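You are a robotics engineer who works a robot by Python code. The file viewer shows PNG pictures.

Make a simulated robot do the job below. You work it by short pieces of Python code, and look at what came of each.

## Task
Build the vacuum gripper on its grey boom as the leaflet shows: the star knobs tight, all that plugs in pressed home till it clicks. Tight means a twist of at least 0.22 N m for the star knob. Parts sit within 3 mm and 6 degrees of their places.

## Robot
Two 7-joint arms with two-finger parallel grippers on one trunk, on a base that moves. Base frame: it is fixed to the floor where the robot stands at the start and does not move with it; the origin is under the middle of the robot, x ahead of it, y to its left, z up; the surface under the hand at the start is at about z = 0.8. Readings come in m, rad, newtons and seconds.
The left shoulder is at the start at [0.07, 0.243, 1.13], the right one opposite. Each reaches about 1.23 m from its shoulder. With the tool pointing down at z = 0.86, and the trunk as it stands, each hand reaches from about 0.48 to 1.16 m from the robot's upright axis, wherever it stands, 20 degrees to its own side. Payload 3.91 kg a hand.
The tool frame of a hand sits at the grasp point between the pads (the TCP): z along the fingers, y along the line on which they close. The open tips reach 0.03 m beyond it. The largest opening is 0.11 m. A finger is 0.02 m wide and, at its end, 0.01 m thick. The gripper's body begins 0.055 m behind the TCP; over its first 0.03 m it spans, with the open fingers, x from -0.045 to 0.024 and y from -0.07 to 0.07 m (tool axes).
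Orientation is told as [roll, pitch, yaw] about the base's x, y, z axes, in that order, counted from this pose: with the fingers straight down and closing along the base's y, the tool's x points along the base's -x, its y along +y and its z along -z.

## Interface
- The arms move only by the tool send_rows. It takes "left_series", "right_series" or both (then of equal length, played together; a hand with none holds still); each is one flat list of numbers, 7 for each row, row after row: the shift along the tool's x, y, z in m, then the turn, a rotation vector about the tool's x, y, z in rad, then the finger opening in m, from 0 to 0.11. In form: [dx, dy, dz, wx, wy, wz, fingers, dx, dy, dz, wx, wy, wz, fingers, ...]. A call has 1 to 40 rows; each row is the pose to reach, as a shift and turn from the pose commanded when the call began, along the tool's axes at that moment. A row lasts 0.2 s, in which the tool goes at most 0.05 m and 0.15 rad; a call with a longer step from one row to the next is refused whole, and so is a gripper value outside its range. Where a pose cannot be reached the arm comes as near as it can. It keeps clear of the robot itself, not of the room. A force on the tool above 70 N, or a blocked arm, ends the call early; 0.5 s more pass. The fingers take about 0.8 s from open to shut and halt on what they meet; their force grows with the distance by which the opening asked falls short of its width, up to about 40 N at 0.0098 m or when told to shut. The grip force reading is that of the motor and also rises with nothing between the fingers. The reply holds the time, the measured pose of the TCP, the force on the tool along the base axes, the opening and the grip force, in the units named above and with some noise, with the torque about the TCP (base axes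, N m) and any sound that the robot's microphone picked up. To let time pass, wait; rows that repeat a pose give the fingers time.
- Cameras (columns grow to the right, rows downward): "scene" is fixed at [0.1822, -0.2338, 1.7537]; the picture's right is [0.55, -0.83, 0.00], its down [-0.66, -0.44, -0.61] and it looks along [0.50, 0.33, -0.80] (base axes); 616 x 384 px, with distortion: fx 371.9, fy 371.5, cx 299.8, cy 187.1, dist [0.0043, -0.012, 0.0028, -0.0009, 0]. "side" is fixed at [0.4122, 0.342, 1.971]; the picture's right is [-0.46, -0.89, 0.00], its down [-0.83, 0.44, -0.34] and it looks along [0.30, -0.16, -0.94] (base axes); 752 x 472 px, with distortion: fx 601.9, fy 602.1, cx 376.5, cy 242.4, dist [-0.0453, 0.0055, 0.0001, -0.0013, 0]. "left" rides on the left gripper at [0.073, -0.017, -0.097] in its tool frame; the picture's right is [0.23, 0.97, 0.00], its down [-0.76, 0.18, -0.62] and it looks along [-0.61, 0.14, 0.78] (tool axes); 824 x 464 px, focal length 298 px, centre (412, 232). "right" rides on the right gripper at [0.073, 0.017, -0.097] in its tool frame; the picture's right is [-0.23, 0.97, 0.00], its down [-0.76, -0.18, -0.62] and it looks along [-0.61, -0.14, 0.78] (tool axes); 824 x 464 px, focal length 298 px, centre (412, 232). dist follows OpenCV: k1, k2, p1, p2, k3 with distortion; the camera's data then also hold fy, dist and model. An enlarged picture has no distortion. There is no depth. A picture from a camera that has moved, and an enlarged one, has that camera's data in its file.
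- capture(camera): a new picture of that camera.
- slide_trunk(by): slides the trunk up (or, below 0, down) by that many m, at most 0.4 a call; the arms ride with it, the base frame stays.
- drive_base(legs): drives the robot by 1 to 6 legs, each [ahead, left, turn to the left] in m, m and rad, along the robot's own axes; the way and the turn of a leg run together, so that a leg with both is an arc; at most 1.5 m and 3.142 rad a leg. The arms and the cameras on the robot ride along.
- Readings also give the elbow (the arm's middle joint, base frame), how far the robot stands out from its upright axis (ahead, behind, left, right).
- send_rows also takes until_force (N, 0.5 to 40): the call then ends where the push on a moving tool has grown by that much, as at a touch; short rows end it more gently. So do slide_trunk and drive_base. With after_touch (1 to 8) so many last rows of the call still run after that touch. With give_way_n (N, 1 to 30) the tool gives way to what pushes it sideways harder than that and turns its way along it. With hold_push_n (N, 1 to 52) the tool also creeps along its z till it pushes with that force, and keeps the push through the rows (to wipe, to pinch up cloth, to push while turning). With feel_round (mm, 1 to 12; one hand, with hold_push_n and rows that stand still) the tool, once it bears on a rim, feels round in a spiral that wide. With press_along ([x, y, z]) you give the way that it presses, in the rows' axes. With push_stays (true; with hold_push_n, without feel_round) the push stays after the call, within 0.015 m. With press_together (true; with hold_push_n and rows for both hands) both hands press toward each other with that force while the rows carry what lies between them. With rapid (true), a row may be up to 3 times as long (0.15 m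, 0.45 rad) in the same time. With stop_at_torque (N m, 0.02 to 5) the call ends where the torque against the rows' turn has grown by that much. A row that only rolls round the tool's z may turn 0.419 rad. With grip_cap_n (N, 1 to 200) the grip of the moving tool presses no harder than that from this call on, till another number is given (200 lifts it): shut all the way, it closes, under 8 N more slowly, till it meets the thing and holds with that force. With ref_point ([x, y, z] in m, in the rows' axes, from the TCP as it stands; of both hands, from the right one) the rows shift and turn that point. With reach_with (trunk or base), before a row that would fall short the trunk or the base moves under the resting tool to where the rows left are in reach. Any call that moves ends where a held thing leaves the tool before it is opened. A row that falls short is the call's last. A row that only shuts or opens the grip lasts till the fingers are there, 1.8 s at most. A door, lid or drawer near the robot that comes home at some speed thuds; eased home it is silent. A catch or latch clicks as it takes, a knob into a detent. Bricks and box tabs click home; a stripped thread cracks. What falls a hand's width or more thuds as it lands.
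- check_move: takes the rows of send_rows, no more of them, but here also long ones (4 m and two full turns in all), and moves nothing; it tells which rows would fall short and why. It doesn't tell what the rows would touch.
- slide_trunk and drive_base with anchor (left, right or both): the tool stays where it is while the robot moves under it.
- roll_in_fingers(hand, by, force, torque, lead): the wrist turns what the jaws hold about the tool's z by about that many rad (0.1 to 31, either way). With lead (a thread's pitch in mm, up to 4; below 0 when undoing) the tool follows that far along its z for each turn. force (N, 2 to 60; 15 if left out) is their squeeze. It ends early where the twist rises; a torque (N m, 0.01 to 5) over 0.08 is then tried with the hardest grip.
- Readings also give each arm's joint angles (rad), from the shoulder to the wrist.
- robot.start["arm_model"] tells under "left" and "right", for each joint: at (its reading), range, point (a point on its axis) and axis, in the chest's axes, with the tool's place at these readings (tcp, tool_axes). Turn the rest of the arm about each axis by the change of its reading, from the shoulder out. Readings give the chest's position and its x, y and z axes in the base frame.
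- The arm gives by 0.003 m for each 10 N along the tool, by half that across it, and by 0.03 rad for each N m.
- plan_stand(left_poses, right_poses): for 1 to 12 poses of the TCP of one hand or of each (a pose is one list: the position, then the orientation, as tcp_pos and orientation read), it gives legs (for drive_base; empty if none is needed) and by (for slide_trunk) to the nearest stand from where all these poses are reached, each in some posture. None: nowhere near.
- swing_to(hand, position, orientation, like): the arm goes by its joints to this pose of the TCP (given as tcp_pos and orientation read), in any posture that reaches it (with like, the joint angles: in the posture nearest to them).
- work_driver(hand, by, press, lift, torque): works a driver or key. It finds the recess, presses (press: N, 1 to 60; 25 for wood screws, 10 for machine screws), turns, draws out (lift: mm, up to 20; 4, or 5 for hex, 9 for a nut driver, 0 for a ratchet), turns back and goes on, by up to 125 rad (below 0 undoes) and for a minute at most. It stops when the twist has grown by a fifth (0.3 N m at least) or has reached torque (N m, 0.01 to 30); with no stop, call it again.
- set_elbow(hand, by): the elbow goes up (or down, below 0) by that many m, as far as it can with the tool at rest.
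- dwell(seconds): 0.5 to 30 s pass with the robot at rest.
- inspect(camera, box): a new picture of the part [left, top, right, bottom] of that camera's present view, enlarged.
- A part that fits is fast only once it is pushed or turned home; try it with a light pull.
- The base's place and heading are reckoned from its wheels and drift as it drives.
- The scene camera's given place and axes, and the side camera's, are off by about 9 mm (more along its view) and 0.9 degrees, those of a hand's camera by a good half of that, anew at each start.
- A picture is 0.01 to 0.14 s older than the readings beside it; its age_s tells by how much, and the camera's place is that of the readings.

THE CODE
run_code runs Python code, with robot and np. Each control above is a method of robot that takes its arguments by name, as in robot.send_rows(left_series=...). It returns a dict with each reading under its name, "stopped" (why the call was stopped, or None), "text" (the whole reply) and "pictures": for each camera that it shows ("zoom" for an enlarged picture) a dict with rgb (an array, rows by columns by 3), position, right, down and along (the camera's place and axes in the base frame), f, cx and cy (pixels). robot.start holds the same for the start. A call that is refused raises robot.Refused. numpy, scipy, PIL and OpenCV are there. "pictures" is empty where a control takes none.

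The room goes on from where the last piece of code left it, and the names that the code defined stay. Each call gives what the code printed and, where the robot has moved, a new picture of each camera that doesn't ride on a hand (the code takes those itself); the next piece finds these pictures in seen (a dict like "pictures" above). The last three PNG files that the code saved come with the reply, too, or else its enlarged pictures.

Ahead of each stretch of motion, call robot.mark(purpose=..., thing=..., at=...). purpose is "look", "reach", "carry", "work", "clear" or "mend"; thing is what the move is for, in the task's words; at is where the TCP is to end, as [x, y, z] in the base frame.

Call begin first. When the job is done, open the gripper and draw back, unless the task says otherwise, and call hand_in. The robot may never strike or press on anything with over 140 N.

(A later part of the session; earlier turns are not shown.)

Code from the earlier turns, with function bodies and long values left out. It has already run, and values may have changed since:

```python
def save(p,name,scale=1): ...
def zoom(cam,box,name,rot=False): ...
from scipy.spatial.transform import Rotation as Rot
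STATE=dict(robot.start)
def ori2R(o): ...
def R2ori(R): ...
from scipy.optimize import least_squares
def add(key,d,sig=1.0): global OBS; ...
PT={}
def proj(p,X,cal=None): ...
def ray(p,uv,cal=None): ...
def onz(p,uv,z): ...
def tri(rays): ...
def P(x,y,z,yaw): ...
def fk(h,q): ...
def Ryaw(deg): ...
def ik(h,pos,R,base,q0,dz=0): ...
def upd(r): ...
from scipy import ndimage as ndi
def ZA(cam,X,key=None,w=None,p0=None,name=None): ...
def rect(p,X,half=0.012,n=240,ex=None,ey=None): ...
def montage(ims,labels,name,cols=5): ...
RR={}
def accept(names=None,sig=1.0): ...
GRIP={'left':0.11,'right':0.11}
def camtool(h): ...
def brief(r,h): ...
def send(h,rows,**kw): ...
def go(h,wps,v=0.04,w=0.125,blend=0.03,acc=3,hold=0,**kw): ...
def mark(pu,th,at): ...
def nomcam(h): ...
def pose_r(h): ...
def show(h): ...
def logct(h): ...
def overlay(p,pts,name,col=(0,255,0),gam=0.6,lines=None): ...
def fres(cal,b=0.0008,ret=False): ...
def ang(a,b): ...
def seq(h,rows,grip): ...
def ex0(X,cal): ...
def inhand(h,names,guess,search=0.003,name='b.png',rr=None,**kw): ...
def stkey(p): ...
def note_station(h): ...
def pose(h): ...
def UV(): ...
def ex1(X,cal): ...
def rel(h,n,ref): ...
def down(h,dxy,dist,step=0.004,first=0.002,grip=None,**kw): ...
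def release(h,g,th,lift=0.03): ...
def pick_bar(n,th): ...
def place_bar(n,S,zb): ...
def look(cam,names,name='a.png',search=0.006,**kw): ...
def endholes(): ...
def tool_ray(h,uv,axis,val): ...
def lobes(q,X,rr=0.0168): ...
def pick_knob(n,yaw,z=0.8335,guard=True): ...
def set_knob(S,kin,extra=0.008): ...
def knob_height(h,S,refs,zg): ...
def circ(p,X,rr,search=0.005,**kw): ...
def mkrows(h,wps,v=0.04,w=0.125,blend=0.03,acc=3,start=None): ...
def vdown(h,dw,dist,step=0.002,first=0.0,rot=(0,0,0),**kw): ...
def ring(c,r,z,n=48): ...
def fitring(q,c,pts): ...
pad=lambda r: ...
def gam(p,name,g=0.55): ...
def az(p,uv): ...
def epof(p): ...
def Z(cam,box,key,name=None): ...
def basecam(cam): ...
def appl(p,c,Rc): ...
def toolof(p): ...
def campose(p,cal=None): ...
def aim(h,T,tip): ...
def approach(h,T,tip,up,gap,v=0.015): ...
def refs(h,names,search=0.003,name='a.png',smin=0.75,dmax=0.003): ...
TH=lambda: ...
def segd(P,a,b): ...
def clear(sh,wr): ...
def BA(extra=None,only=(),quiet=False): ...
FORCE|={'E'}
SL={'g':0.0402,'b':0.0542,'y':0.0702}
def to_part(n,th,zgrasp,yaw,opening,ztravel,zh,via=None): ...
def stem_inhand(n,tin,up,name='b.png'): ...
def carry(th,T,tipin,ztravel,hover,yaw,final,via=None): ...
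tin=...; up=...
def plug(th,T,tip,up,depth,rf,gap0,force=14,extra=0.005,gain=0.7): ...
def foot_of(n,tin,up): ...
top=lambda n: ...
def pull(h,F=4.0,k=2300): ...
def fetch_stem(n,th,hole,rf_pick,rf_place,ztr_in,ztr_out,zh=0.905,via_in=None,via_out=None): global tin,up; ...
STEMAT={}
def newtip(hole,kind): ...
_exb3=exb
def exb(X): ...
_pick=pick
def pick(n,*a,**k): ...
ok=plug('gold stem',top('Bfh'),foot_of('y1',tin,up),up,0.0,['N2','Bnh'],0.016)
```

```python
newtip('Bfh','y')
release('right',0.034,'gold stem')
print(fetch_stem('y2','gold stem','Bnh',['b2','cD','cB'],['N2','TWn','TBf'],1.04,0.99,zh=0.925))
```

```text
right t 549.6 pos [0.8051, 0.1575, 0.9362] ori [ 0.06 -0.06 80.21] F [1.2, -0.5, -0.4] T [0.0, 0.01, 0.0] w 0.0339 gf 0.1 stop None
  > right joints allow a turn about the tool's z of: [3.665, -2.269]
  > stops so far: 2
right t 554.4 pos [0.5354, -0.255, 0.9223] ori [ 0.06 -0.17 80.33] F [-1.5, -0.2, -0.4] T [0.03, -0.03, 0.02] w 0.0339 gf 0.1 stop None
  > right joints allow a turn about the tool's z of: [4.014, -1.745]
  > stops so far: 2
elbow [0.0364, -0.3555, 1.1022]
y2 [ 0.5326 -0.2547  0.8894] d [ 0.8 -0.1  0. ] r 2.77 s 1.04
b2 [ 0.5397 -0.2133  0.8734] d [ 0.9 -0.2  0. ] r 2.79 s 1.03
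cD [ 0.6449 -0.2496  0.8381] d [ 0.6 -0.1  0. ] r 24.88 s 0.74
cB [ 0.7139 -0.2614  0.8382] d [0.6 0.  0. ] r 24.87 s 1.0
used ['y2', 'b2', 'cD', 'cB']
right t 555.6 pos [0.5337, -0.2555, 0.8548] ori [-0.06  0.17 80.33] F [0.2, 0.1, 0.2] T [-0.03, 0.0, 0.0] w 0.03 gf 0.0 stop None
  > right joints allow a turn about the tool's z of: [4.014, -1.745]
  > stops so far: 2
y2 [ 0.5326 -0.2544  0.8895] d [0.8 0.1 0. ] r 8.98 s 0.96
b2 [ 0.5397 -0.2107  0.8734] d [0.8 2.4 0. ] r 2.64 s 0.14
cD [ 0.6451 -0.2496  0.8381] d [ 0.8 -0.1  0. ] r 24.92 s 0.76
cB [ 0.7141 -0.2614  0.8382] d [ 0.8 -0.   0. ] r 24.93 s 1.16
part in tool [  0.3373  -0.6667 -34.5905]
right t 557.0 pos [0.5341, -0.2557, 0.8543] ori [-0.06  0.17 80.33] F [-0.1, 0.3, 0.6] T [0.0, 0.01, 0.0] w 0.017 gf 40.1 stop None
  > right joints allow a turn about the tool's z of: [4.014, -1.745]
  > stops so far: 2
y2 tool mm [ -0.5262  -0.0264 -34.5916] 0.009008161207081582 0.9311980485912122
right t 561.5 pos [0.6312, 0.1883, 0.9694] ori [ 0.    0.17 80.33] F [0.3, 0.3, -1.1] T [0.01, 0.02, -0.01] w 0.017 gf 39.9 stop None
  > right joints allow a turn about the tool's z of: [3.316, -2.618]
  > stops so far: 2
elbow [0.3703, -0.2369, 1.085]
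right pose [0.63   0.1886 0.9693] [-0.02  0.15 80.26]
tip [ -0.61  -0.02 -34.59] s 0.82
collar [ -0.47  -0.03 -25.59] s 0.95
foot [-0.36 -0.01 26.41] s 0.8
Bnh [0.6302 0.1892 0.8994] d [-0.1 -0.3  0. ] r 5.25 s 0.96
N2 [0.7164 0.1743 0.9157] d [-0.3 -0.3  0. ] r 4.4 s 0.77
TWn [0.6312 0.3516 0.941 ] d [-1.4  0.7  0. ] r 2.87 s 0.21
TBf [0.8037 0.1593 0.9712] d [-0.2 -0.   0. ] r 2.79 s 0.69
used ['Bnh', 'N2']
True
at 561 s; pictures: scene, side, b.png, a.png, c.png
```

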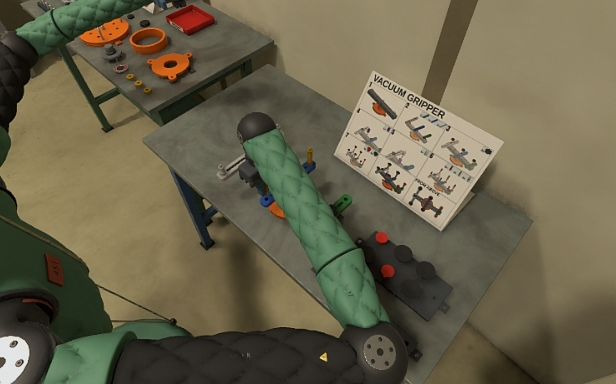

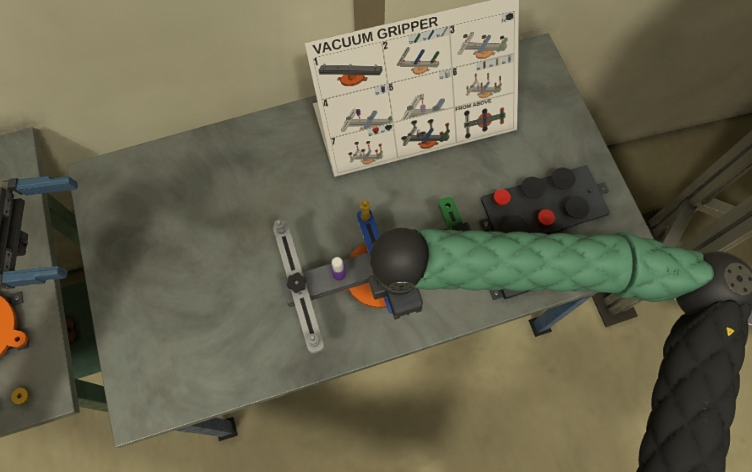

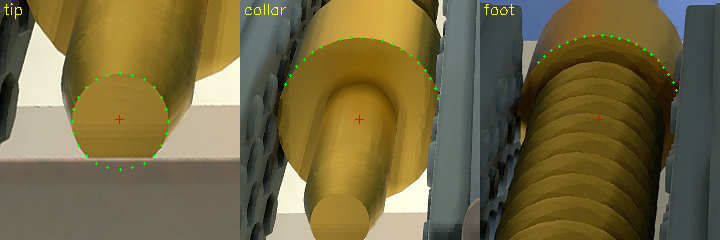

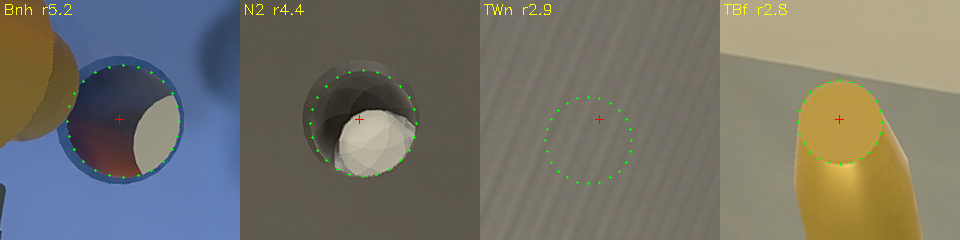

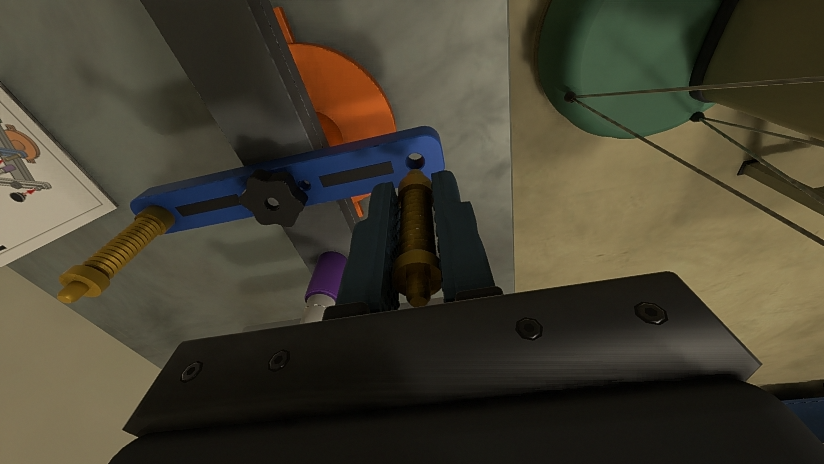

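```python
accept(['TBf'],sig=1.5); BA(ex1,quiet=True); print(PT['TBf']-PT['Bfh'])
ok=plug('gold stem',top('Bnh'),foot_of('y2',tin,up),up,0.0,['N2','TBf'],0.016); print(ok)
if ok: pull('right')
Z('right',[340,110,500,310],'r_s','b.png'); ZA('left',PT['Bnh'],name='c.png');
```

```text
[-0.      0.0001  0.0719]
target - tip (mm) [  0.21   0.18 -32.87]
right t 562.4 pos [0.6304, 0.189, 0.9518] ori [-0.06  0.17 80.33] F [-0.4, -0.6, -1.1] T [-0.01, 0.0, -0.03] w 0.017 gf 39.4 stop None
  > right joints allow a turn about the tool's z of: [3.316, -2.618]
  > stops so far: 2
N2 [0.7166 0.1751 0.9156] d [-0.   0.5  0. ] r 4.39 s 0.78
TBf [0.804  0.16   0.9713] d [0.2 0.5 0. ] r 2.79 s 0.75
used ['N2']
target - tip (mm) [  0.11  -0.12 -15.18]
right t 564.8 pos [0.6313, 0.1887, 0.9358] ori [ 0.    0.17 80.33] F [-1.0, 1.5, 10.4] T [0.02, 0.07, -0.03] w 0.017 gf 40.1 stop None
  > right joints allow a turn about the tool's z of: [3.316, -2.618]
  > heard: snap
  > stops so far: 2
N2 [0.7161 0.1744 0.9156] d [-0.5 -0.2  0. ] r 4.39 s 0.83
TBf out
used ['N2']
target - tip (mm) [-0.   -0.5   0.48]
True
right t 565.9 pos [0.6313, 0.1887, 0.9358] ori [ 0.    0.17 80.33] F [1.0, 2.4, -4.4] T [0.01, -0.02, -0.01] w 0.017 gf 40.4 stop None
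  > right joints allow a turn about the tool's z of: [3.316, -2.618]
  > stops so far: 2
at 566 s; pictures: scene, side, a.png, b.png, c.png
```

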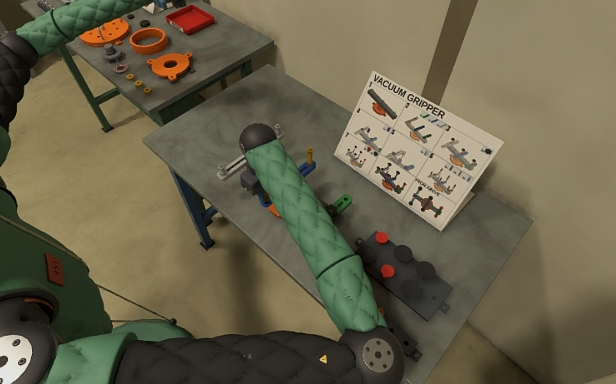

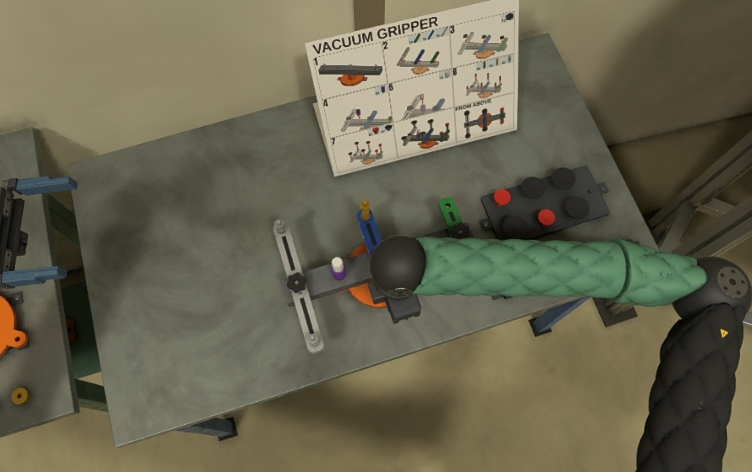

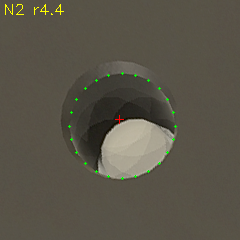

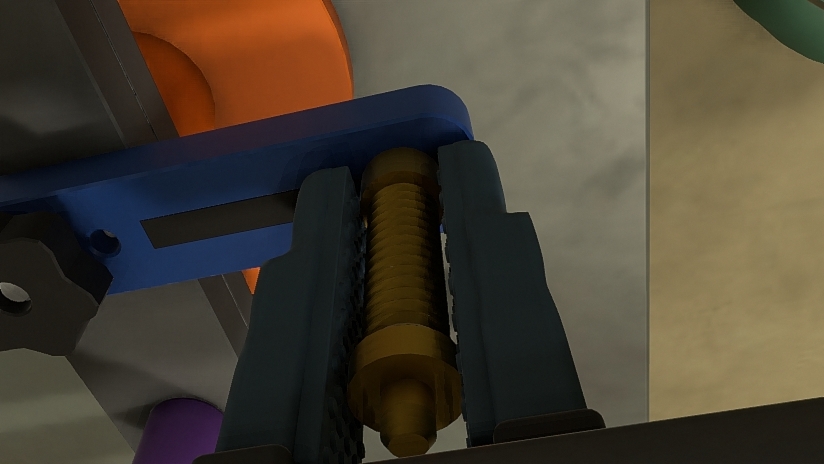

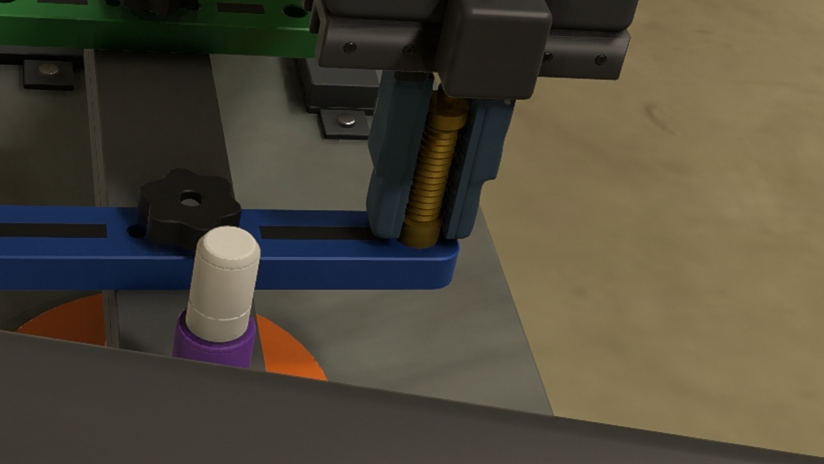

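```python
newtip('Bnh','y')
release('right',0.034,'gold stem')
print(fetch_stem('b1','brown stem','Gfh',['b2','r2','r1','cC'],['N3','Gnh','TBn'],1.035,0.985,zh=0.91))
```

```text
right t 567.1 pos [0.6317, 0.1886, 0.9369] ori [ 0.    0.17 80.33] F [-0.4, 0.5, -0.5] T [0.01, 0.02, 0.01] w 0.0341 gf 0.1 stop None
  > right joints allow a turn about the tool's z of: [3.316, -2.618]
  > stops so far: 2
right t 571.0 pos [0.5546, -0.1313, 0.9107] ori [ 0.11 -0.11 80.27] F [0.1, 0.3, 1.0] T [-0.01, 0.0, -0.03] w 0.0341 gf 0.0 stop None
  > right joints allow a turn about the tool's z of: [3.84, -2.094]
  > stops so far: 2
elbow [0.0963, -0.3501, 1.0865]
b1 [ 0.5536 -0.1298  0.8732] d [0.6 0.2 0. ] r 2.79 s 0.93
b2 out
r2 [ 0.6568 -0.1802  0.8382] d [0.7 0.2 0. ] r 17.01 s 1.15
r1 [ 0.738  -0.1229  0.8381] d [1.2 0.4 0. ] r 17.01 s 1.1
cC [ 0.6688 -0.111   0.838 ] d [1.  0.4 0. ] r 25.0 s 0.95
used ['b1', 'r2', 'r1', 'cC']
right t 572.5 pos [0.553, -0.1309, 0.8537] ori [ 0.17 -0.11 80.27] F [0.5, 0.2, 0.4] T [-0.02, -0.03, 0.01] w 0.0298 gf 0.1 stop None
  > right joints allow a turn about the tool's z of: [3.84, -2.094]
  > stops so far: 2
b1 [ 0.5523 -0.1292  0.8732] d [-0.6  0.8  0. ] r 2.82 s 0.83
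b2 out
r2 [ 0.6558 -0.1802  0.8382] d [-0.2  0.2  0. ] r 17.06 s 1.12
r1 [ 0.7374 -0.1227  0.8381] d [0.6 0.6 0. ] r 17.06 s 1.12
cC [ 0.6678 -0.1108  0.8381] d [-0.   0.6  0. ] r 25.12 s 1.02
part in tool [ -0.0238   0.0824 -19.3845]
right t 573.0 pos [0.5558, -0.1304, 0.8529] ori [ 0.17 -0.11 80.27] F [0.1, 0.4, 0.1] T [0.0, -0.02, 0.01] w 0.0173 gf 40.1 stop None
  > right joints allow a turn about the tool's z of: [3.84, -2.094]
  > stops so far: 2
b1 tool mm [ -0.253   -0.1805 -19.3847] 0.00282325277019495 0.9274567118244436
right t 576.7 pos [0.7516, 0.0053, 0.968] ori [-0.11 -0.06 80.27] F [-0.4, 0.8, 0.1] T [0.01, -0.02, -0.02] w 0.0171 gf 40.4 stop None
  > right joints allow a turn about the tool's z of: [3.665, -2.094]
  > stops so far: 2
elbow [0.3281, -0.2648, 1.0842]
right pose [0.7502 0.0057 0.9685] [-0.13 -0.03 80.25]
tip [ -0.25  -0.16 -19.38] s 1.07
collar [ -0.09  -0.17 -10.38] s 0.89
foot [ 0.17 -0.11 25.62] s 0.88
Gfh [0.7521 0.007  0.8993] d [-0.2  0.6  0. ] r 5.29 s 0.84
N3 [0.6892 0.0177 0.9152] d [-0.6  0.9  0. ] r 4.88 s 1.13
Gnh [0.6273 0.0278 0.8994] d [-0.7  0.6  0. ] r 5.29 s 1.31
TBn [0.6308 0.1866 0.9712] d [ 0.5 -2.9  0. ] r 2.79 s 0.27
used ['Gfh', 'N3', 'Gnh']
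True
at 577 s; pictures: scene, side, b.png, a.png, c.png
```

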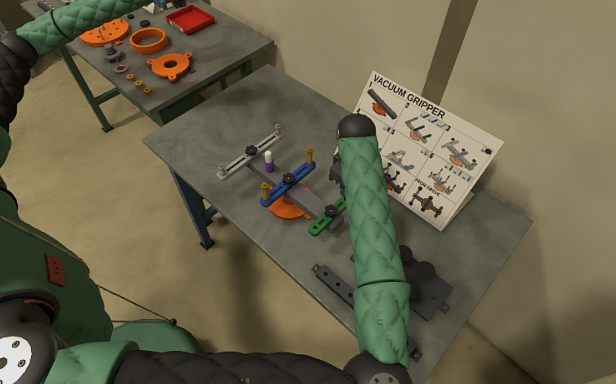

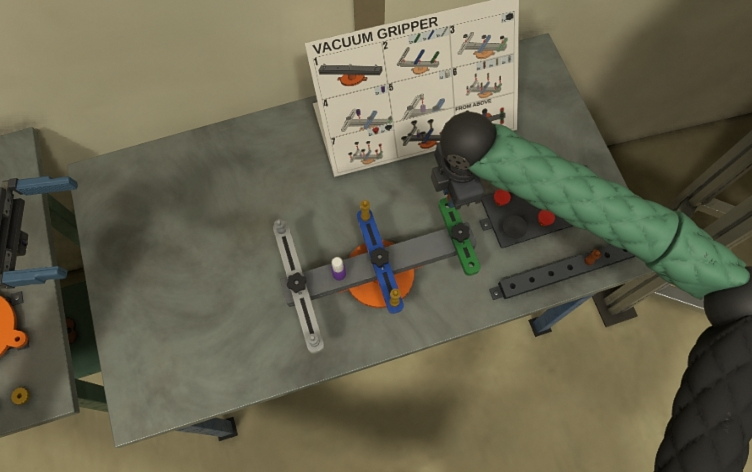

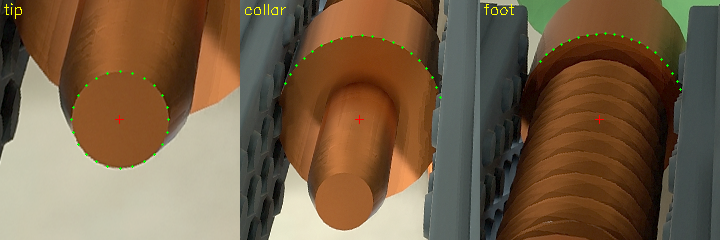

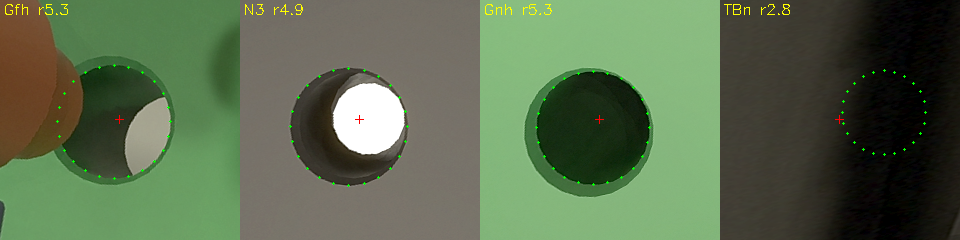

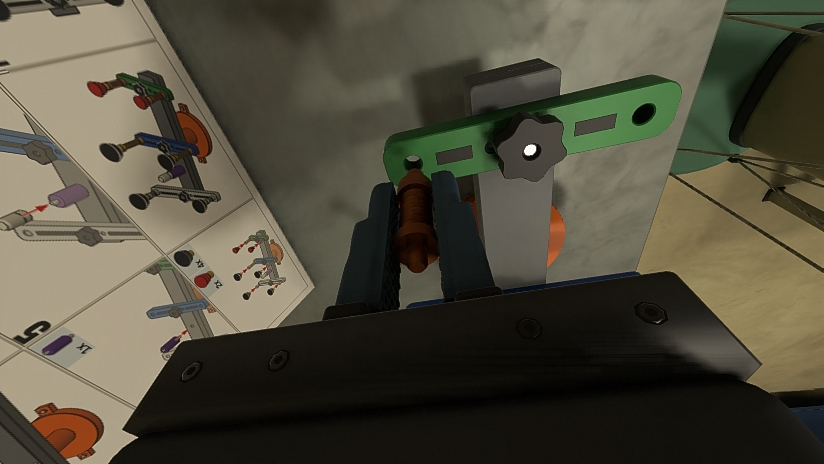

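```python
ok=plug('brown stem',top('Gfh'),foot_of('b1',tin,up),up,0.0,['N3','Gnh'],0.016); print(ok)
if ok: pull('right')
Z('right',[340,110,500,310],'r_s','b.png'); ZA('left',PT['Gfh'],name='c.png');
```

```text
target - tip (mm) [  1.33   0.89 -32.18]
right t 577.6 pos [0.7533, 0.0057, 0.952] ori [-0.11 -0.06 80.27] F [0.8, -0.4, -0.4] T [0.01, 0.03, -0.02] w 0.0171 gf 39.6 stop None
  > right joints allow a turn about the tool's z of: [3.84, -2.094]
  > stops so far: 2
N3 [0.6902 0.0173 0.9152] d [0.4 0.5 0. ] r 4.85 s 1.19
Gnh [0.6286 0.0273 0.8995] d [0.6 0.1 0. ] r 5.26 s 1.34
used ['N3', 'Gnh']
target - tip (mm) [  0.13   0.79 -16.81]
right t 580.6 pos [0.7538, 0.0061, 0.9343] ori [ 0.   -0.17 80.27] F [1.8, 3.0, -1.6] T [0.05, 0.04, -0.03] w 0.0171 gf 39.7 stop stopped in row 12 (right hand): the force on the tool changed by as much as was asked; the commanded pose now lies on the row's line, as far along as the tool got
  > right joints allow a turn about the tool's z of: [3.84, -2.094]
  > heard: snap
  > stops so far: 2
  > stopped in row 12 (right hand): the force on the tool changed by as much as was asked; the commanded pose now lies on the row's line, as far along as the tool got
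N3 [0.69   0.0166 0.9157] d [ 0.2 -0.3  0. ] r 4.84 s 1.21
Gnh [0.6281 0.0268 0.8995] d [ 0.1 -0.3  0. ] r 5.26 s 1.39
used ['N3', 'Gnh']
target - tip (mm) [-0.7  -0.88  0.91]
True
right t 581.7 pos [0.7538, 0.0061, 0.9343] ori [ 0.   -0.17 80.27] F [-1.8, 0.3, -2.6] T [0.03, 0.13, 0.02] w 0.0171 gf 39.8 stop None
  > right joints allow a turn about the tool's z of: [3.84, -2.094]
  > stops so far: 2
at 582 s; pictures: scene, side, a.png, b.png, c.png
```

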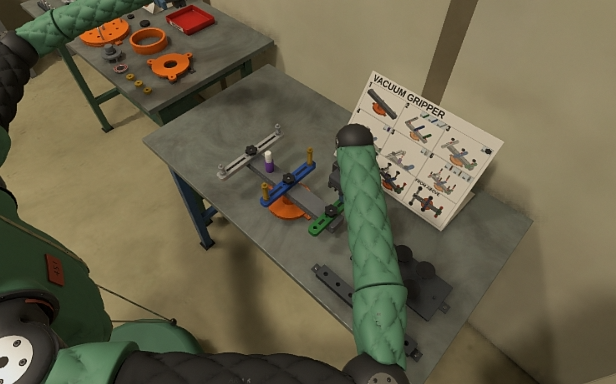

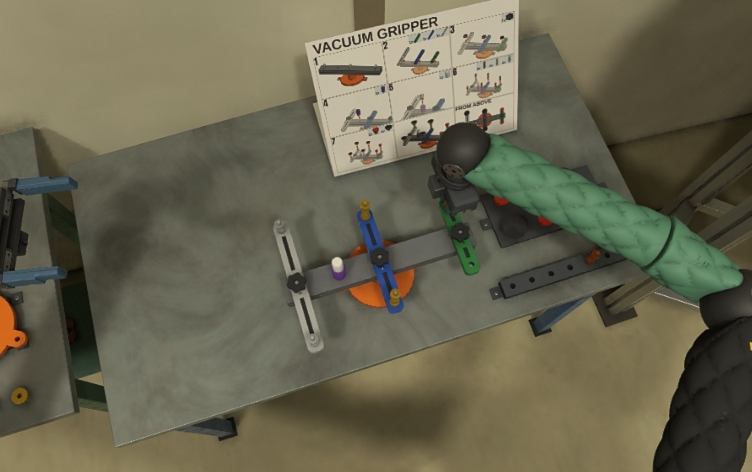

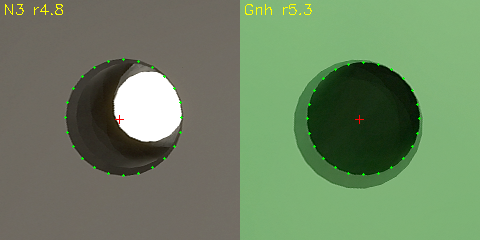

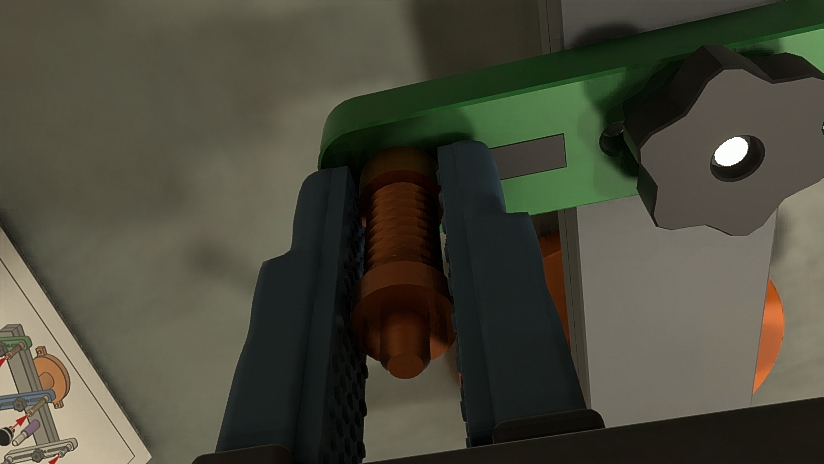

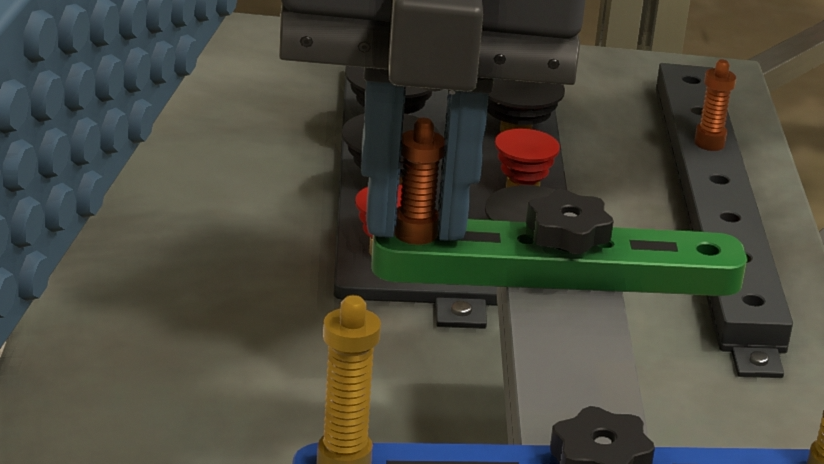

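```python
newtip('Gfh','b')
release('right',0.034,'brown stem')
print(fetch_stem('b2','brown stem','Gnh',['r2','cD','cB','cA'],['N3','TGf'],1.025,0.985,zh=0.91))
```

```text
right t 582.5 pos [0.7531, 0.0066, 0.9348] ori [-0.11  0.   80.33] F [0.5, -0.4, -0.4] T [0.05, -0.02, -0.02] w 0.034 gf 0.0 stop None
  > right joints allow a turn about the tool's z of: [3.84, -2.094]
  > stops so far: 2
right t 586.3 pos [0.5403, -0.2132, 0.9116] ori [ 0.11 -0.17 79.93] F [-0.5, 0.1, 0.6] T [-0.01, 0.0, 0.0] w 0.034 gf 0.2 stop None
  > right joints allow a turn about the tool's z of: [4.014, -1.92]
  > stops so far: 2
elbow [0.0546, -0.3542, 1.0884]
b2 [ 0.5388 -0.2123  0.8735] d [-0.   0.8  0. ] r 2.79 s 0.98
r2 [ 0.6563 -0.1795  0.8381] d [0.2 1.  0. ] r 17.02 s 1.25
cD [ 0.6445 -0.2487  0.8381] d [0.2 0.8 0. ] r 24.94 s 0.66
cB [ 0.7136 -0.2605  0.8382] d [0.3 0.9 0. ] r 24.96 s 1.09
cA [ 0.7255 -0.1913  0.8381] d [0.5 1.  0. ] r 24.97 s 1.09
used ['b2', 'r2', 'cD', 'cB', 'cA']
right t 587.8 pos [0.5406, -0.2125, 0.8531] ori [ 0.    0.29 80.44] F [0.1, 1.5, 0.2] T [0.01, -0.01, -0.01] w 0.0299 gf 0.0 stop None
  > right joints allow a turn about the tool's z of: [4.014, -1.92]
  > stops so far: 2
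b2 [ 0.5391 -0.2123  0.8735] d [0.3 0.8 0. ] r 2.79 s 0.87
r2 [ 0.6563 -0.1799  0.8382] d [0.3 0.5 0. ] r 16.96 s 1.06
cD [ 0.6447 -0.2489  0.8381] d [0.4 0.5 0. ] r 24.93 s 0.82
cB [ 0.7138 -0.2606  0.8382] d [0.5 0.7 0. ] r 24.93 s 0.89
cA [ 0.7255 -0.1918  0.8382] d [0.4 0.5 0. ] r 24.89 s 0.93
part in tool [  0.5281  -0.2635 -20.6531]
right t 589.1 pos [0.5402, -0.2129, 0.8534] ori [ 0.11  0.29 80.44] F [-0.7, 0.7, 2.9] T [0.01, -0.01, 0.01] w 0.0173 gf 39.9 stop None
  > right joints allow a turn about the tool's z of: [4.014, -1.92]
  > stops so far: 2
b2 tool mm [  1.2208   0.2035 -20.647 ] 0.0027535335666552508 0.9117640141608246
right t 592.9 pos [0.6298, 0.0258, 0.9675] ori [ 0.06 -0.4  80.39] F [0.2, -0.9, 0.2] T [0.01, 0.02, -0.01] w 0.0173 gf 39.5 stop None
  > right joints allow a turn about the tool's z of: [3.491, -2.269]
  > stops so far: 2
elbow [0.2534, -0.3063, 1.0818]
right pose [0.6289 0.0262 0.9675] [ 0.03 -0.35 80.33]
tip [  1.22   0.18 -20.65] s 1.04
collar [  1.11   0.12 -11.65] s 0.84
foot [ 0.85  0.09 24.35] s 0.77
Gnh [0.6277 0.0264 0.8995] d [-0.3 -0.8  0. ] r 5.27 s 0.96
N3 [0.6894 0.0162 0.9156] d [-0.4 -0.7  0. ] r 4.39 s 0.69
TGf [0.752  0.0058 0.9552] d [-0.3 -0.6  0. ] r 2.79 s 0.87
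used ['Gnh', 'TGf']
True
at 593 s; pictures: scene, side, b.png, a.png, c.png
```

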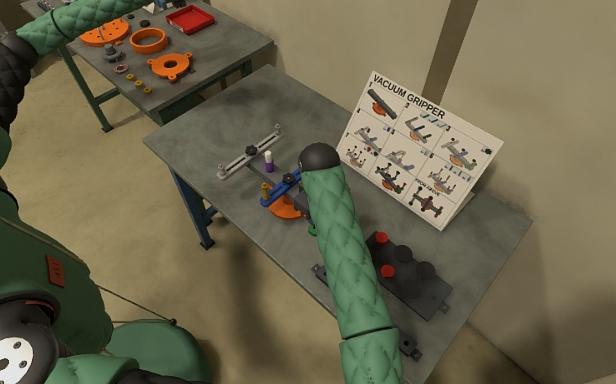

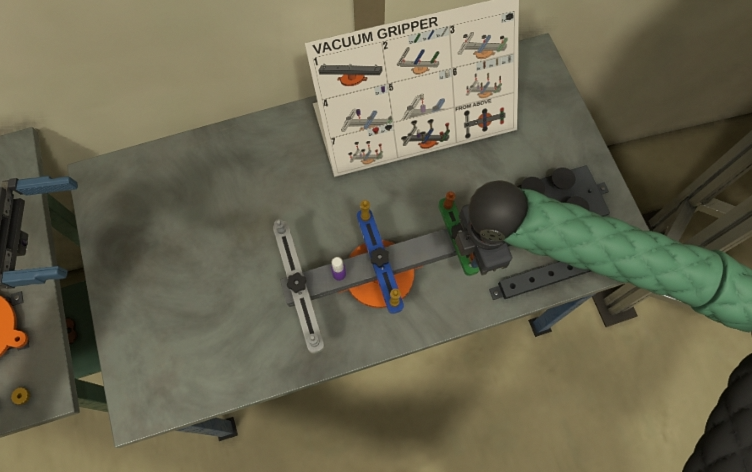

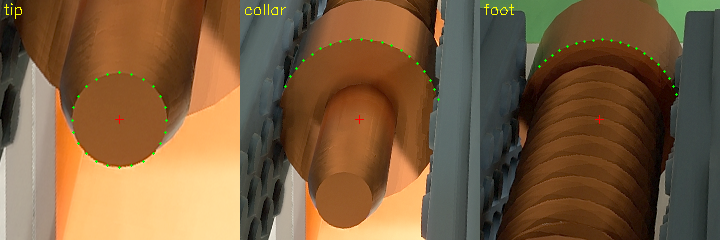

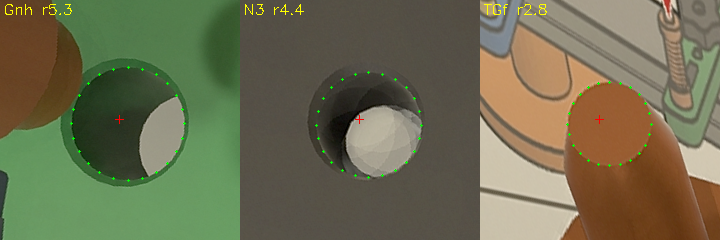

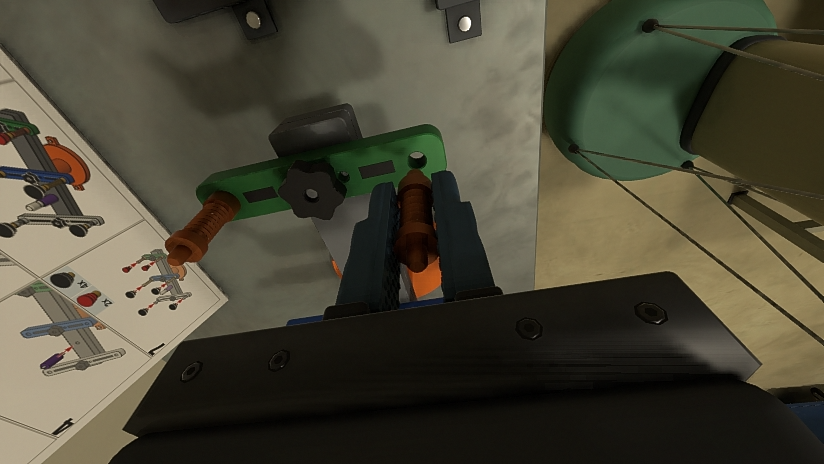

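```python
ft=foot_of('b2',tin,up); print(ft*1000); ft[0]=0.00055
def pull(h,F=4.8,k=2300):
    f0=np.array(STATE[h+'_force']); p,R=pose(h); lat=np.r_[f0[:2]*0.00005,0] if np.linalg.norm(f0[:2])>3.5 else np.zeros(3)
    d=R.T@(lat+[0,0,(F+max(f0[2],0))/k])
    r=send(h,[list(d*0.6)+[0,0,0,GRIP[h]]]+[list(d)+[0,0,0,GRIP[h]]]*4); return r
ok=plug('brown stem',top('Gnh'),ft,up,0.0,['N3','TGf'],0.016); print(ok)
if ok: pull('right',4.3)
Z('right',[340,110,500,310],'r_s','b.png'); ZA('left',PT['Gnh'],name='c.png');
```

```text
[ 0.966   0.0908 34.3523]
target - tip (mm) [ -1.     0.61 -33.1 ]
right t 593.9 pos [0.629, 0.0264, 0.9501] ori [ 0.17  0.46 80.39] F [-0.3, -0.1, -1.7] T [0.01, 0.02, 0.03] w 0.0173 gf 39.1 stop None
  > right joints allow a turn about the tool's z of: [3.491, -2.269]
  > stops so far: 2
N3 [0.6893 0.0166 0.9156] d [-0.5 -0.3  0. ] r 4.41 s 0.71
TGf [0.752  0.0062 0.9553] d [-0.4 -0.2  0. ] r 2.78 s 0.95
used ['TGf']
target - tip (mm) [  0.62   0.14 -16.18]
right t 597.0 pos [0.6304, 0.027, 0.9352] ori [ 0.11  0.4  80.39] F [-2.1, -0.3, 1.1] T [0.06, -0.04, 0.02] w 0.0173 gf 40.1 stop stopped in row 12 (right hand): the force on the tool changed by as much as was asked; the commanded pose now lies on the row's line, as far along as the tool got
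  > right joints allow a turn about the tool's z of: [3.491, -2.269]
  > heard: snap
  > stops so far: 2
  > stopped in row 12 (right hand): the force on the tool changed by as much as was asked; the commanded pose now lies on the row's line, as far along as the tool got
N3 [0.6899 0.0172 0.9156] d [0.1 0.3 0. ] r 4.41 s 0.75
TGf [0.7526 0.0067 0.9552] d [0.3 0.3 0. ] r 2.79 s 1.01
used ['TGf']
target - tip (mm) [-0.05 -0.04 -0.52]
True
right t 598.1 pos [0.6304, 0.027, 0.9352] ori [ 0.11  0.4  80.39] F [-3.0, 0.7, -5.2] T [0.04, -0.08, 0.0] w 0.0173 gf 40.1 stop None
  > right joints allow a turn about the tool's z of: [3.491, -2.269]
  > stops so far: 2
at 598 s; pictures: scene, side, a.png, b.png, c.png
```

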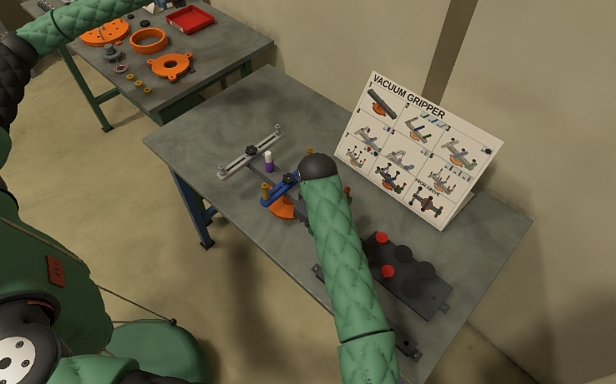

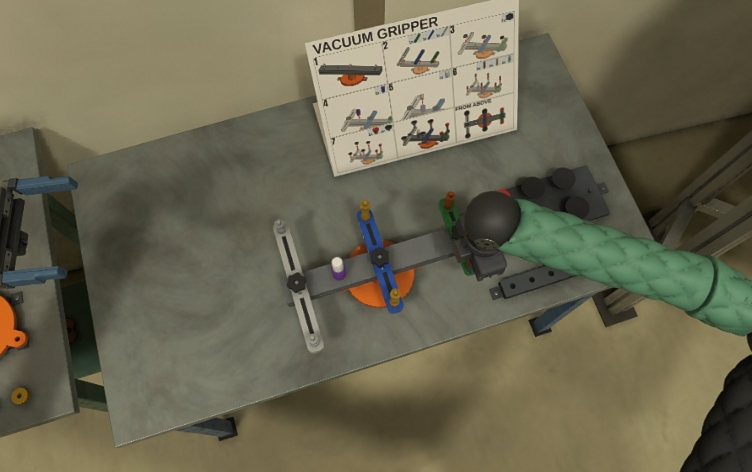

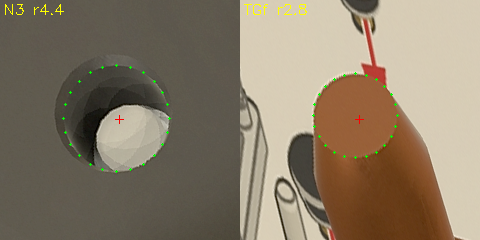

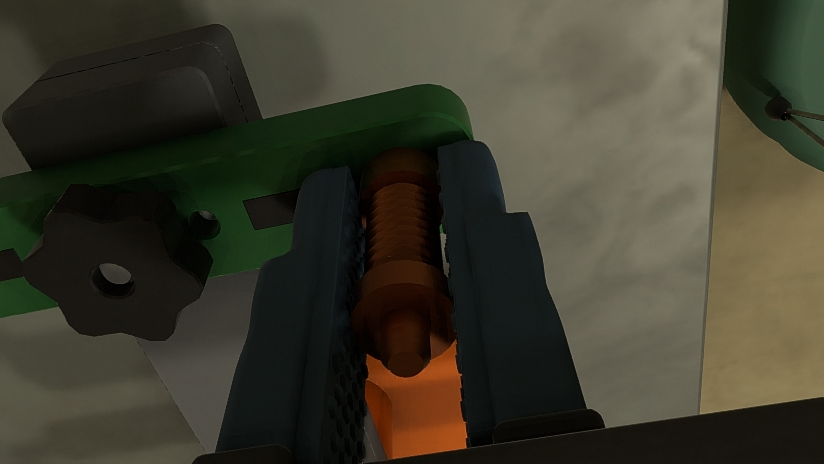

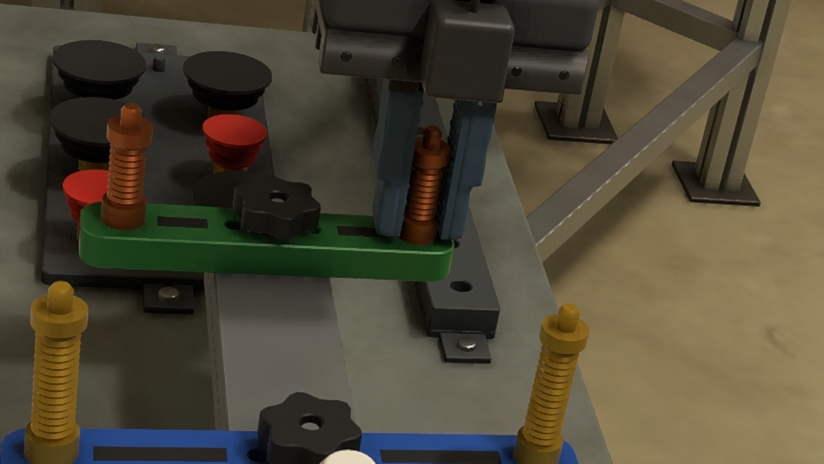

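```python
newtip('Gnh','b'); HC=0.0315
def cup_inhand(n,cin,up,name='b.png'):
    h='right'; p0=note_station(h); p,R=toolof(p0); r0=0.017 if n[0]=='r' else 0.025
    q=ZA(h,p+R@cin,p0=p0,w=230 if n[0]=='c' else 170); g=np.sqrt(np.asarray(q['rgb']).astype(np.float32)+4)
    G=np.sqrt(sum(ndi.gaussian_gradient_magnitude(g[...,c],1.0)**2 for c in range(3)))
    a=np.radians(np.r_[np.arange(-62,63,2.),np.arange(115,246,2.)])
    def pts(v,rad=r0):
        u=Rot.from_rotvec([0,v[3],0]).apply(up); ex=np.cross([0,1.,0],-u); ex/=np.linalg.norm(ex); ey=np.cross(-u,ex)
        return p+(v[:3]+rad*(np.cos(a)[:,None]*ex+np.sin(a)[:,None]*ey))@R.T,u
    v=np.r_[cin,0.]
    for it,rg in enumerate((0.0007,0.0003)):
        ds=np.linspace(-rg,rg,29); UV_=np.stack([proj(q,pts(v,r0+d)[0]) for d in ds]); val=ndi.map_coordinates(G,[UV_[...,1]-.5,UV_[...,0]-.5],order=1)
        j=val.argmax(0); e=UV_[j,np.arange(len(a))]; nrm_=UV_[-1]-UV_[0]; nrm_/=np.linalg.norm(nrm_,axis=1)[:,None]
        f=lambda w:np.r_[((proj(q,pts(w)[0])-e)*nrm_).sum(1)/1.0,(w[2]-cin[2])/0.0004,w[3]/0.05]
        s=least_squares(f,v,x_scale=[1e-3,1e-3,1e-3,1e-2],loss='soft_l1'); v=s.x
    P3,u=pts(v); overlay(q,P3[::4],name); print('cup in tool',v[:3]*1000,'tilt deg',round(np.degrees(v[3]),2),'rms px',round(np.median(np.abs(s.fun[:-2])),2)); return v[:3],u,np.degrees(v[3])
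def fetch_cup(n,th,tipn,rf_pick,rf_place,ztr_in,ztr_out,op):
    global cin,up
    if not to_part(n,th,0.852,80.2,op+0.004,ztr_in,0.888): return False
    ok=refs('right',[n]+rf_pick,name='d.png',smin=0.5)
    if n not in ok: print('CHECK hover'); return False
    res=pick(n,0.852,80.2,op,th,rf_pick,smin=0.4,v=0.02)
    if not res: return False
    cin,up=res; cup_inhand(n,cin,up,'d.png')
    if not carry(th,PT[tipn],cin,ztr_out,0.083,80.2,PT[tipn][2]+0.036): return False
    show('right'); cup_inhand(n,cin,up)
    refs('right',[tipn]+rf_place,smin=0.6); Z('right',[0,0,824,464],'r_all','c.png'); return True
release('right',0.04,'brown stem')
print(fetch_cup('cC','black cup','TWf',['r1','r2','cA'],['N1','TWn'],1.02,1.04,0.062))
```

```text
right t 599.1 pos [0.6302, 0.0275, 0.9341] ori [ 0.17  0.4  80.39] F [0.4, 0.6, -0.6] T [0.0, 0.0, 0.0] w 0.04 gf 0.1 stop None
  > right joints allow a turn about the tool's z of: [3.491, -2.269]
  > stops so far: 2
right t 602.2 pos [0.6695, -0.1125, 0.8894] ori [-0.17  0.   79.87] F [-0.1, 0.3, -0.3] T [-0.04, -0.02, -0.01] w 0.0658 gf 0.0 stop None
  > right joints allow a turn about the tool's z of: [3.84, -2.094]
  > stops so far: 2
elbow [0.2087, -0.3246, 1.0537]
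cC [ 0.6678 -0.1116  0.8381] d [-0.  -0.2  0. ] r 24.8 s 1.02
r1 [ 0.7365 -0.1234  0.8381] d [-0.3 -0.2  0. ] r 16.84 s 0.98
r2 [ 0.656  -0.1802  0.8382] d [-0.   0.2  0. ] r 16.85 s 0.66
cA [ 0.7248 -0.1921  0.8382] d [-0.3  0.2  0. ] r 24.74 s 0.89
used ['cC', 'r1', 'r2', 'cA']
right t 603.2 pos [0.6682, -0.1126, 0.8509] ori [-0.06 -0.06 80.39] F [-0.6, 0.1, 0.7] T [0.01, 0.01, 0.02] w 0.062 gf 0.0 stop None
  > right joints allow a turn about the tool's z of: [3.84, -2.094]
  > stops so far: 2
cC [ 0.6676 -0.1122  0.8381] d [-0.2 -0.8  0. ] r 25.15 s 1.04
r1 [ 0.7369 -0.1237  0.8381] d [ 0.1 -0.5  0. ] r 16.94 s 0.86
r2 [ 0.656  -0.1809  0.8382] d [-0.1 -0.5  0. ] r 16.94 s 0.67
cA [ 0.725  -0.1929  0.8382] d [ 0.  -0.6  0. ] r 24.9 s 0.98
part in tool [-0.4265 -0.5119 13.2352]
right t 604.8 pos [0.6699, -0.1113, 0.8522] ori [ 0.    0.   80.39] F [0.1, -0.8, 0.3] T [-0.01, -0.01, 0.02] w 0.0485 gf 39.7 stop None
  > right joints allow a turn about the tool's z of: [3.84, -2.094]
  > stops so far: 2
cC tool mm [ 0.8384  0.1882 13.2359] 0.02489944134385333 0.8280634150736415
cup in tool [ 0.3729  0.0732 14.2807] tilt deg -1.52 rms px 0.41
right t 609.6 pos [0.8569, 0.3127, 1.0253] ori [ 0.11  0.   80.44] F [0.3, 0.5, 0.1] T [0.01, -0.02, 0.01] w 0.0485 gf 40.4 stop None
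  > right joints allow a turn about the tool's z of: [3.491, -2.443]
  > stops so far: 2
elbow [0.5191, -0.0611, 1.1431]
right pose [0.8555 0.3133 1.0258] [ 0.11  0.04 80.36]
cup in tool [ 0.1775  0.0618 14.6291] tilt deg -1.93 rms px 0.49
TWf [0.8549 0.3132 0.9413] d [-0.5 -0.1  0. ] r 2.79 s 1.08
N1 [0.7431 0.3323 0.9155] d [-0.5 -0.1  0. ] r 4.85 s 1.19
TWn out
used ['TWf', 'N1']
True
at 610 s; pictures: scene, side, b.png, a.png, c.png
```

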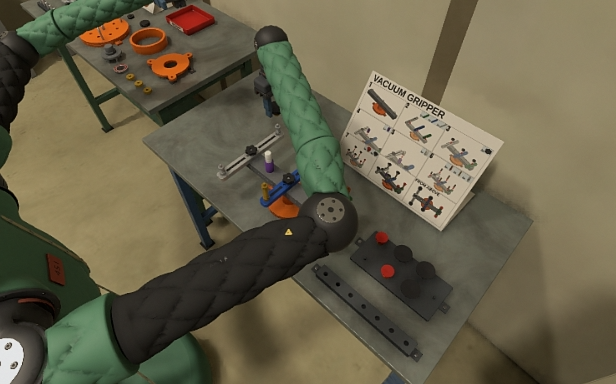

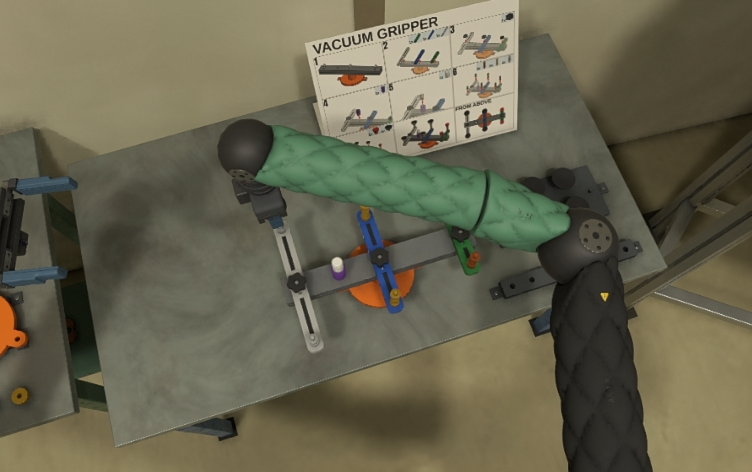

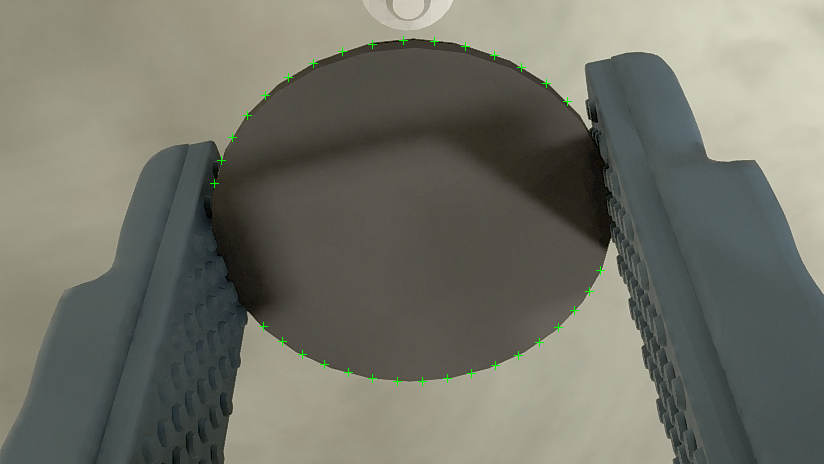

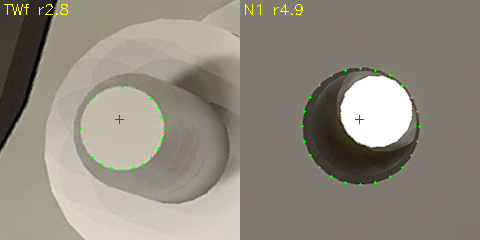

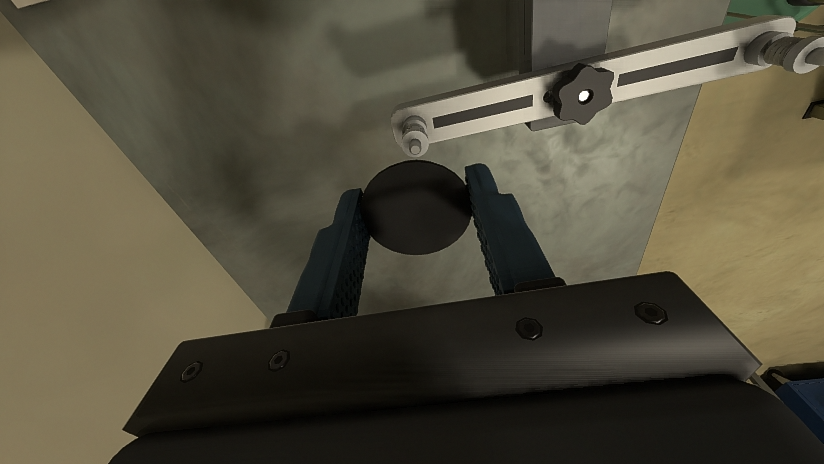

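```python
def cup_inhand(n,cin,up,name='b.png'):
    h='right'; p0=note_station(h); p,R=toolof(p0); r0=0.017 if n[0]=='r' else 0.025
    q=ZA(h,p+R@cin,p0=p0,w=230 if n[0]=='c' else 170); g=np.sqrt(np.asarray(q['rgb']).astype(np.float32)+4)
    G=np.sqrt(sum(ndi.gaussian_gradient_magnitude(g[...,c],1.0)**2 for c in range(3)))
    far=np.radians(np.arange(112,249,1.5)); near=np.radians(np.arange(-25,46,1.5))
    ex=np.cross([0,1.,0],-up); ex/=np.linalg.norm(ex); ey=np.cross(-up,ex)
    pts=lambda v,a,rad:p+(v[:3]+rad*(np.cos(a)[:,None]*ex+np.sin(a)[:,None]*ey))@R.T
    v=np.array(cin,float)
    for it,rg in enumerate((0.0009,0.0004)):
        ds=np.linspace(-rg,rg,37); UV_=np.stack([proj(q,pts(v,far,r0+d)) for d in ds]); val=ndi.map_coordinates(G,[UV_[...,1]-.5,UV_[...,0]-.5],order=1)
        e=UV_[val.argmax(0),np.arange(len(far))]; nr=UV_[-1]-UV_[0]; nr/=np.linalg.norm(nr,axis=1)[:,None]
        f=lambda w:np.r_[((proj(q,pts(w,far,r0-0.0001))-e)*nr).sum(1)/3.0,(w[2]-cin[2])/0.0005]
        s=least_squares(f,v,x_scale=1e-3,loss='soft_l1',f_scale=0.4); v=s.x
    ds=np.linspace(-0.002,0.003,101); UV_=np.stack([proj(q,pts(v,near,r0-0.0001+d)) for d in ds]); prof=ndi.map_coordinates(G,[UV_[...,1]-.5,UV_[...,0]-.5],order=1).mean(1)
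    pk=[(round(ds[i]*1000,2),round(float(prof[i]),2)) for i in range(1,100) if prof[i]>prof[i-1] and prof[i]>=prof[i+1] and prof[i]>0.1]
    overlay(q,np.r_[pts(v,far,r0)[::5],pts(v,near,r0)[::8]],name); print('cup in tool',v*1000,'near edges mm',pk); return v
cv=cup_inhand('cC',cin,up)
```

```text
cup in tool [ 0.4217  0.0622 13.5595] near edges mm [(np.float64(-0.2), 0.73), (np.float64(0.6), 2.33), (np.float64(2.05), 0.1)]
at 610 s; pictures: b.png
```

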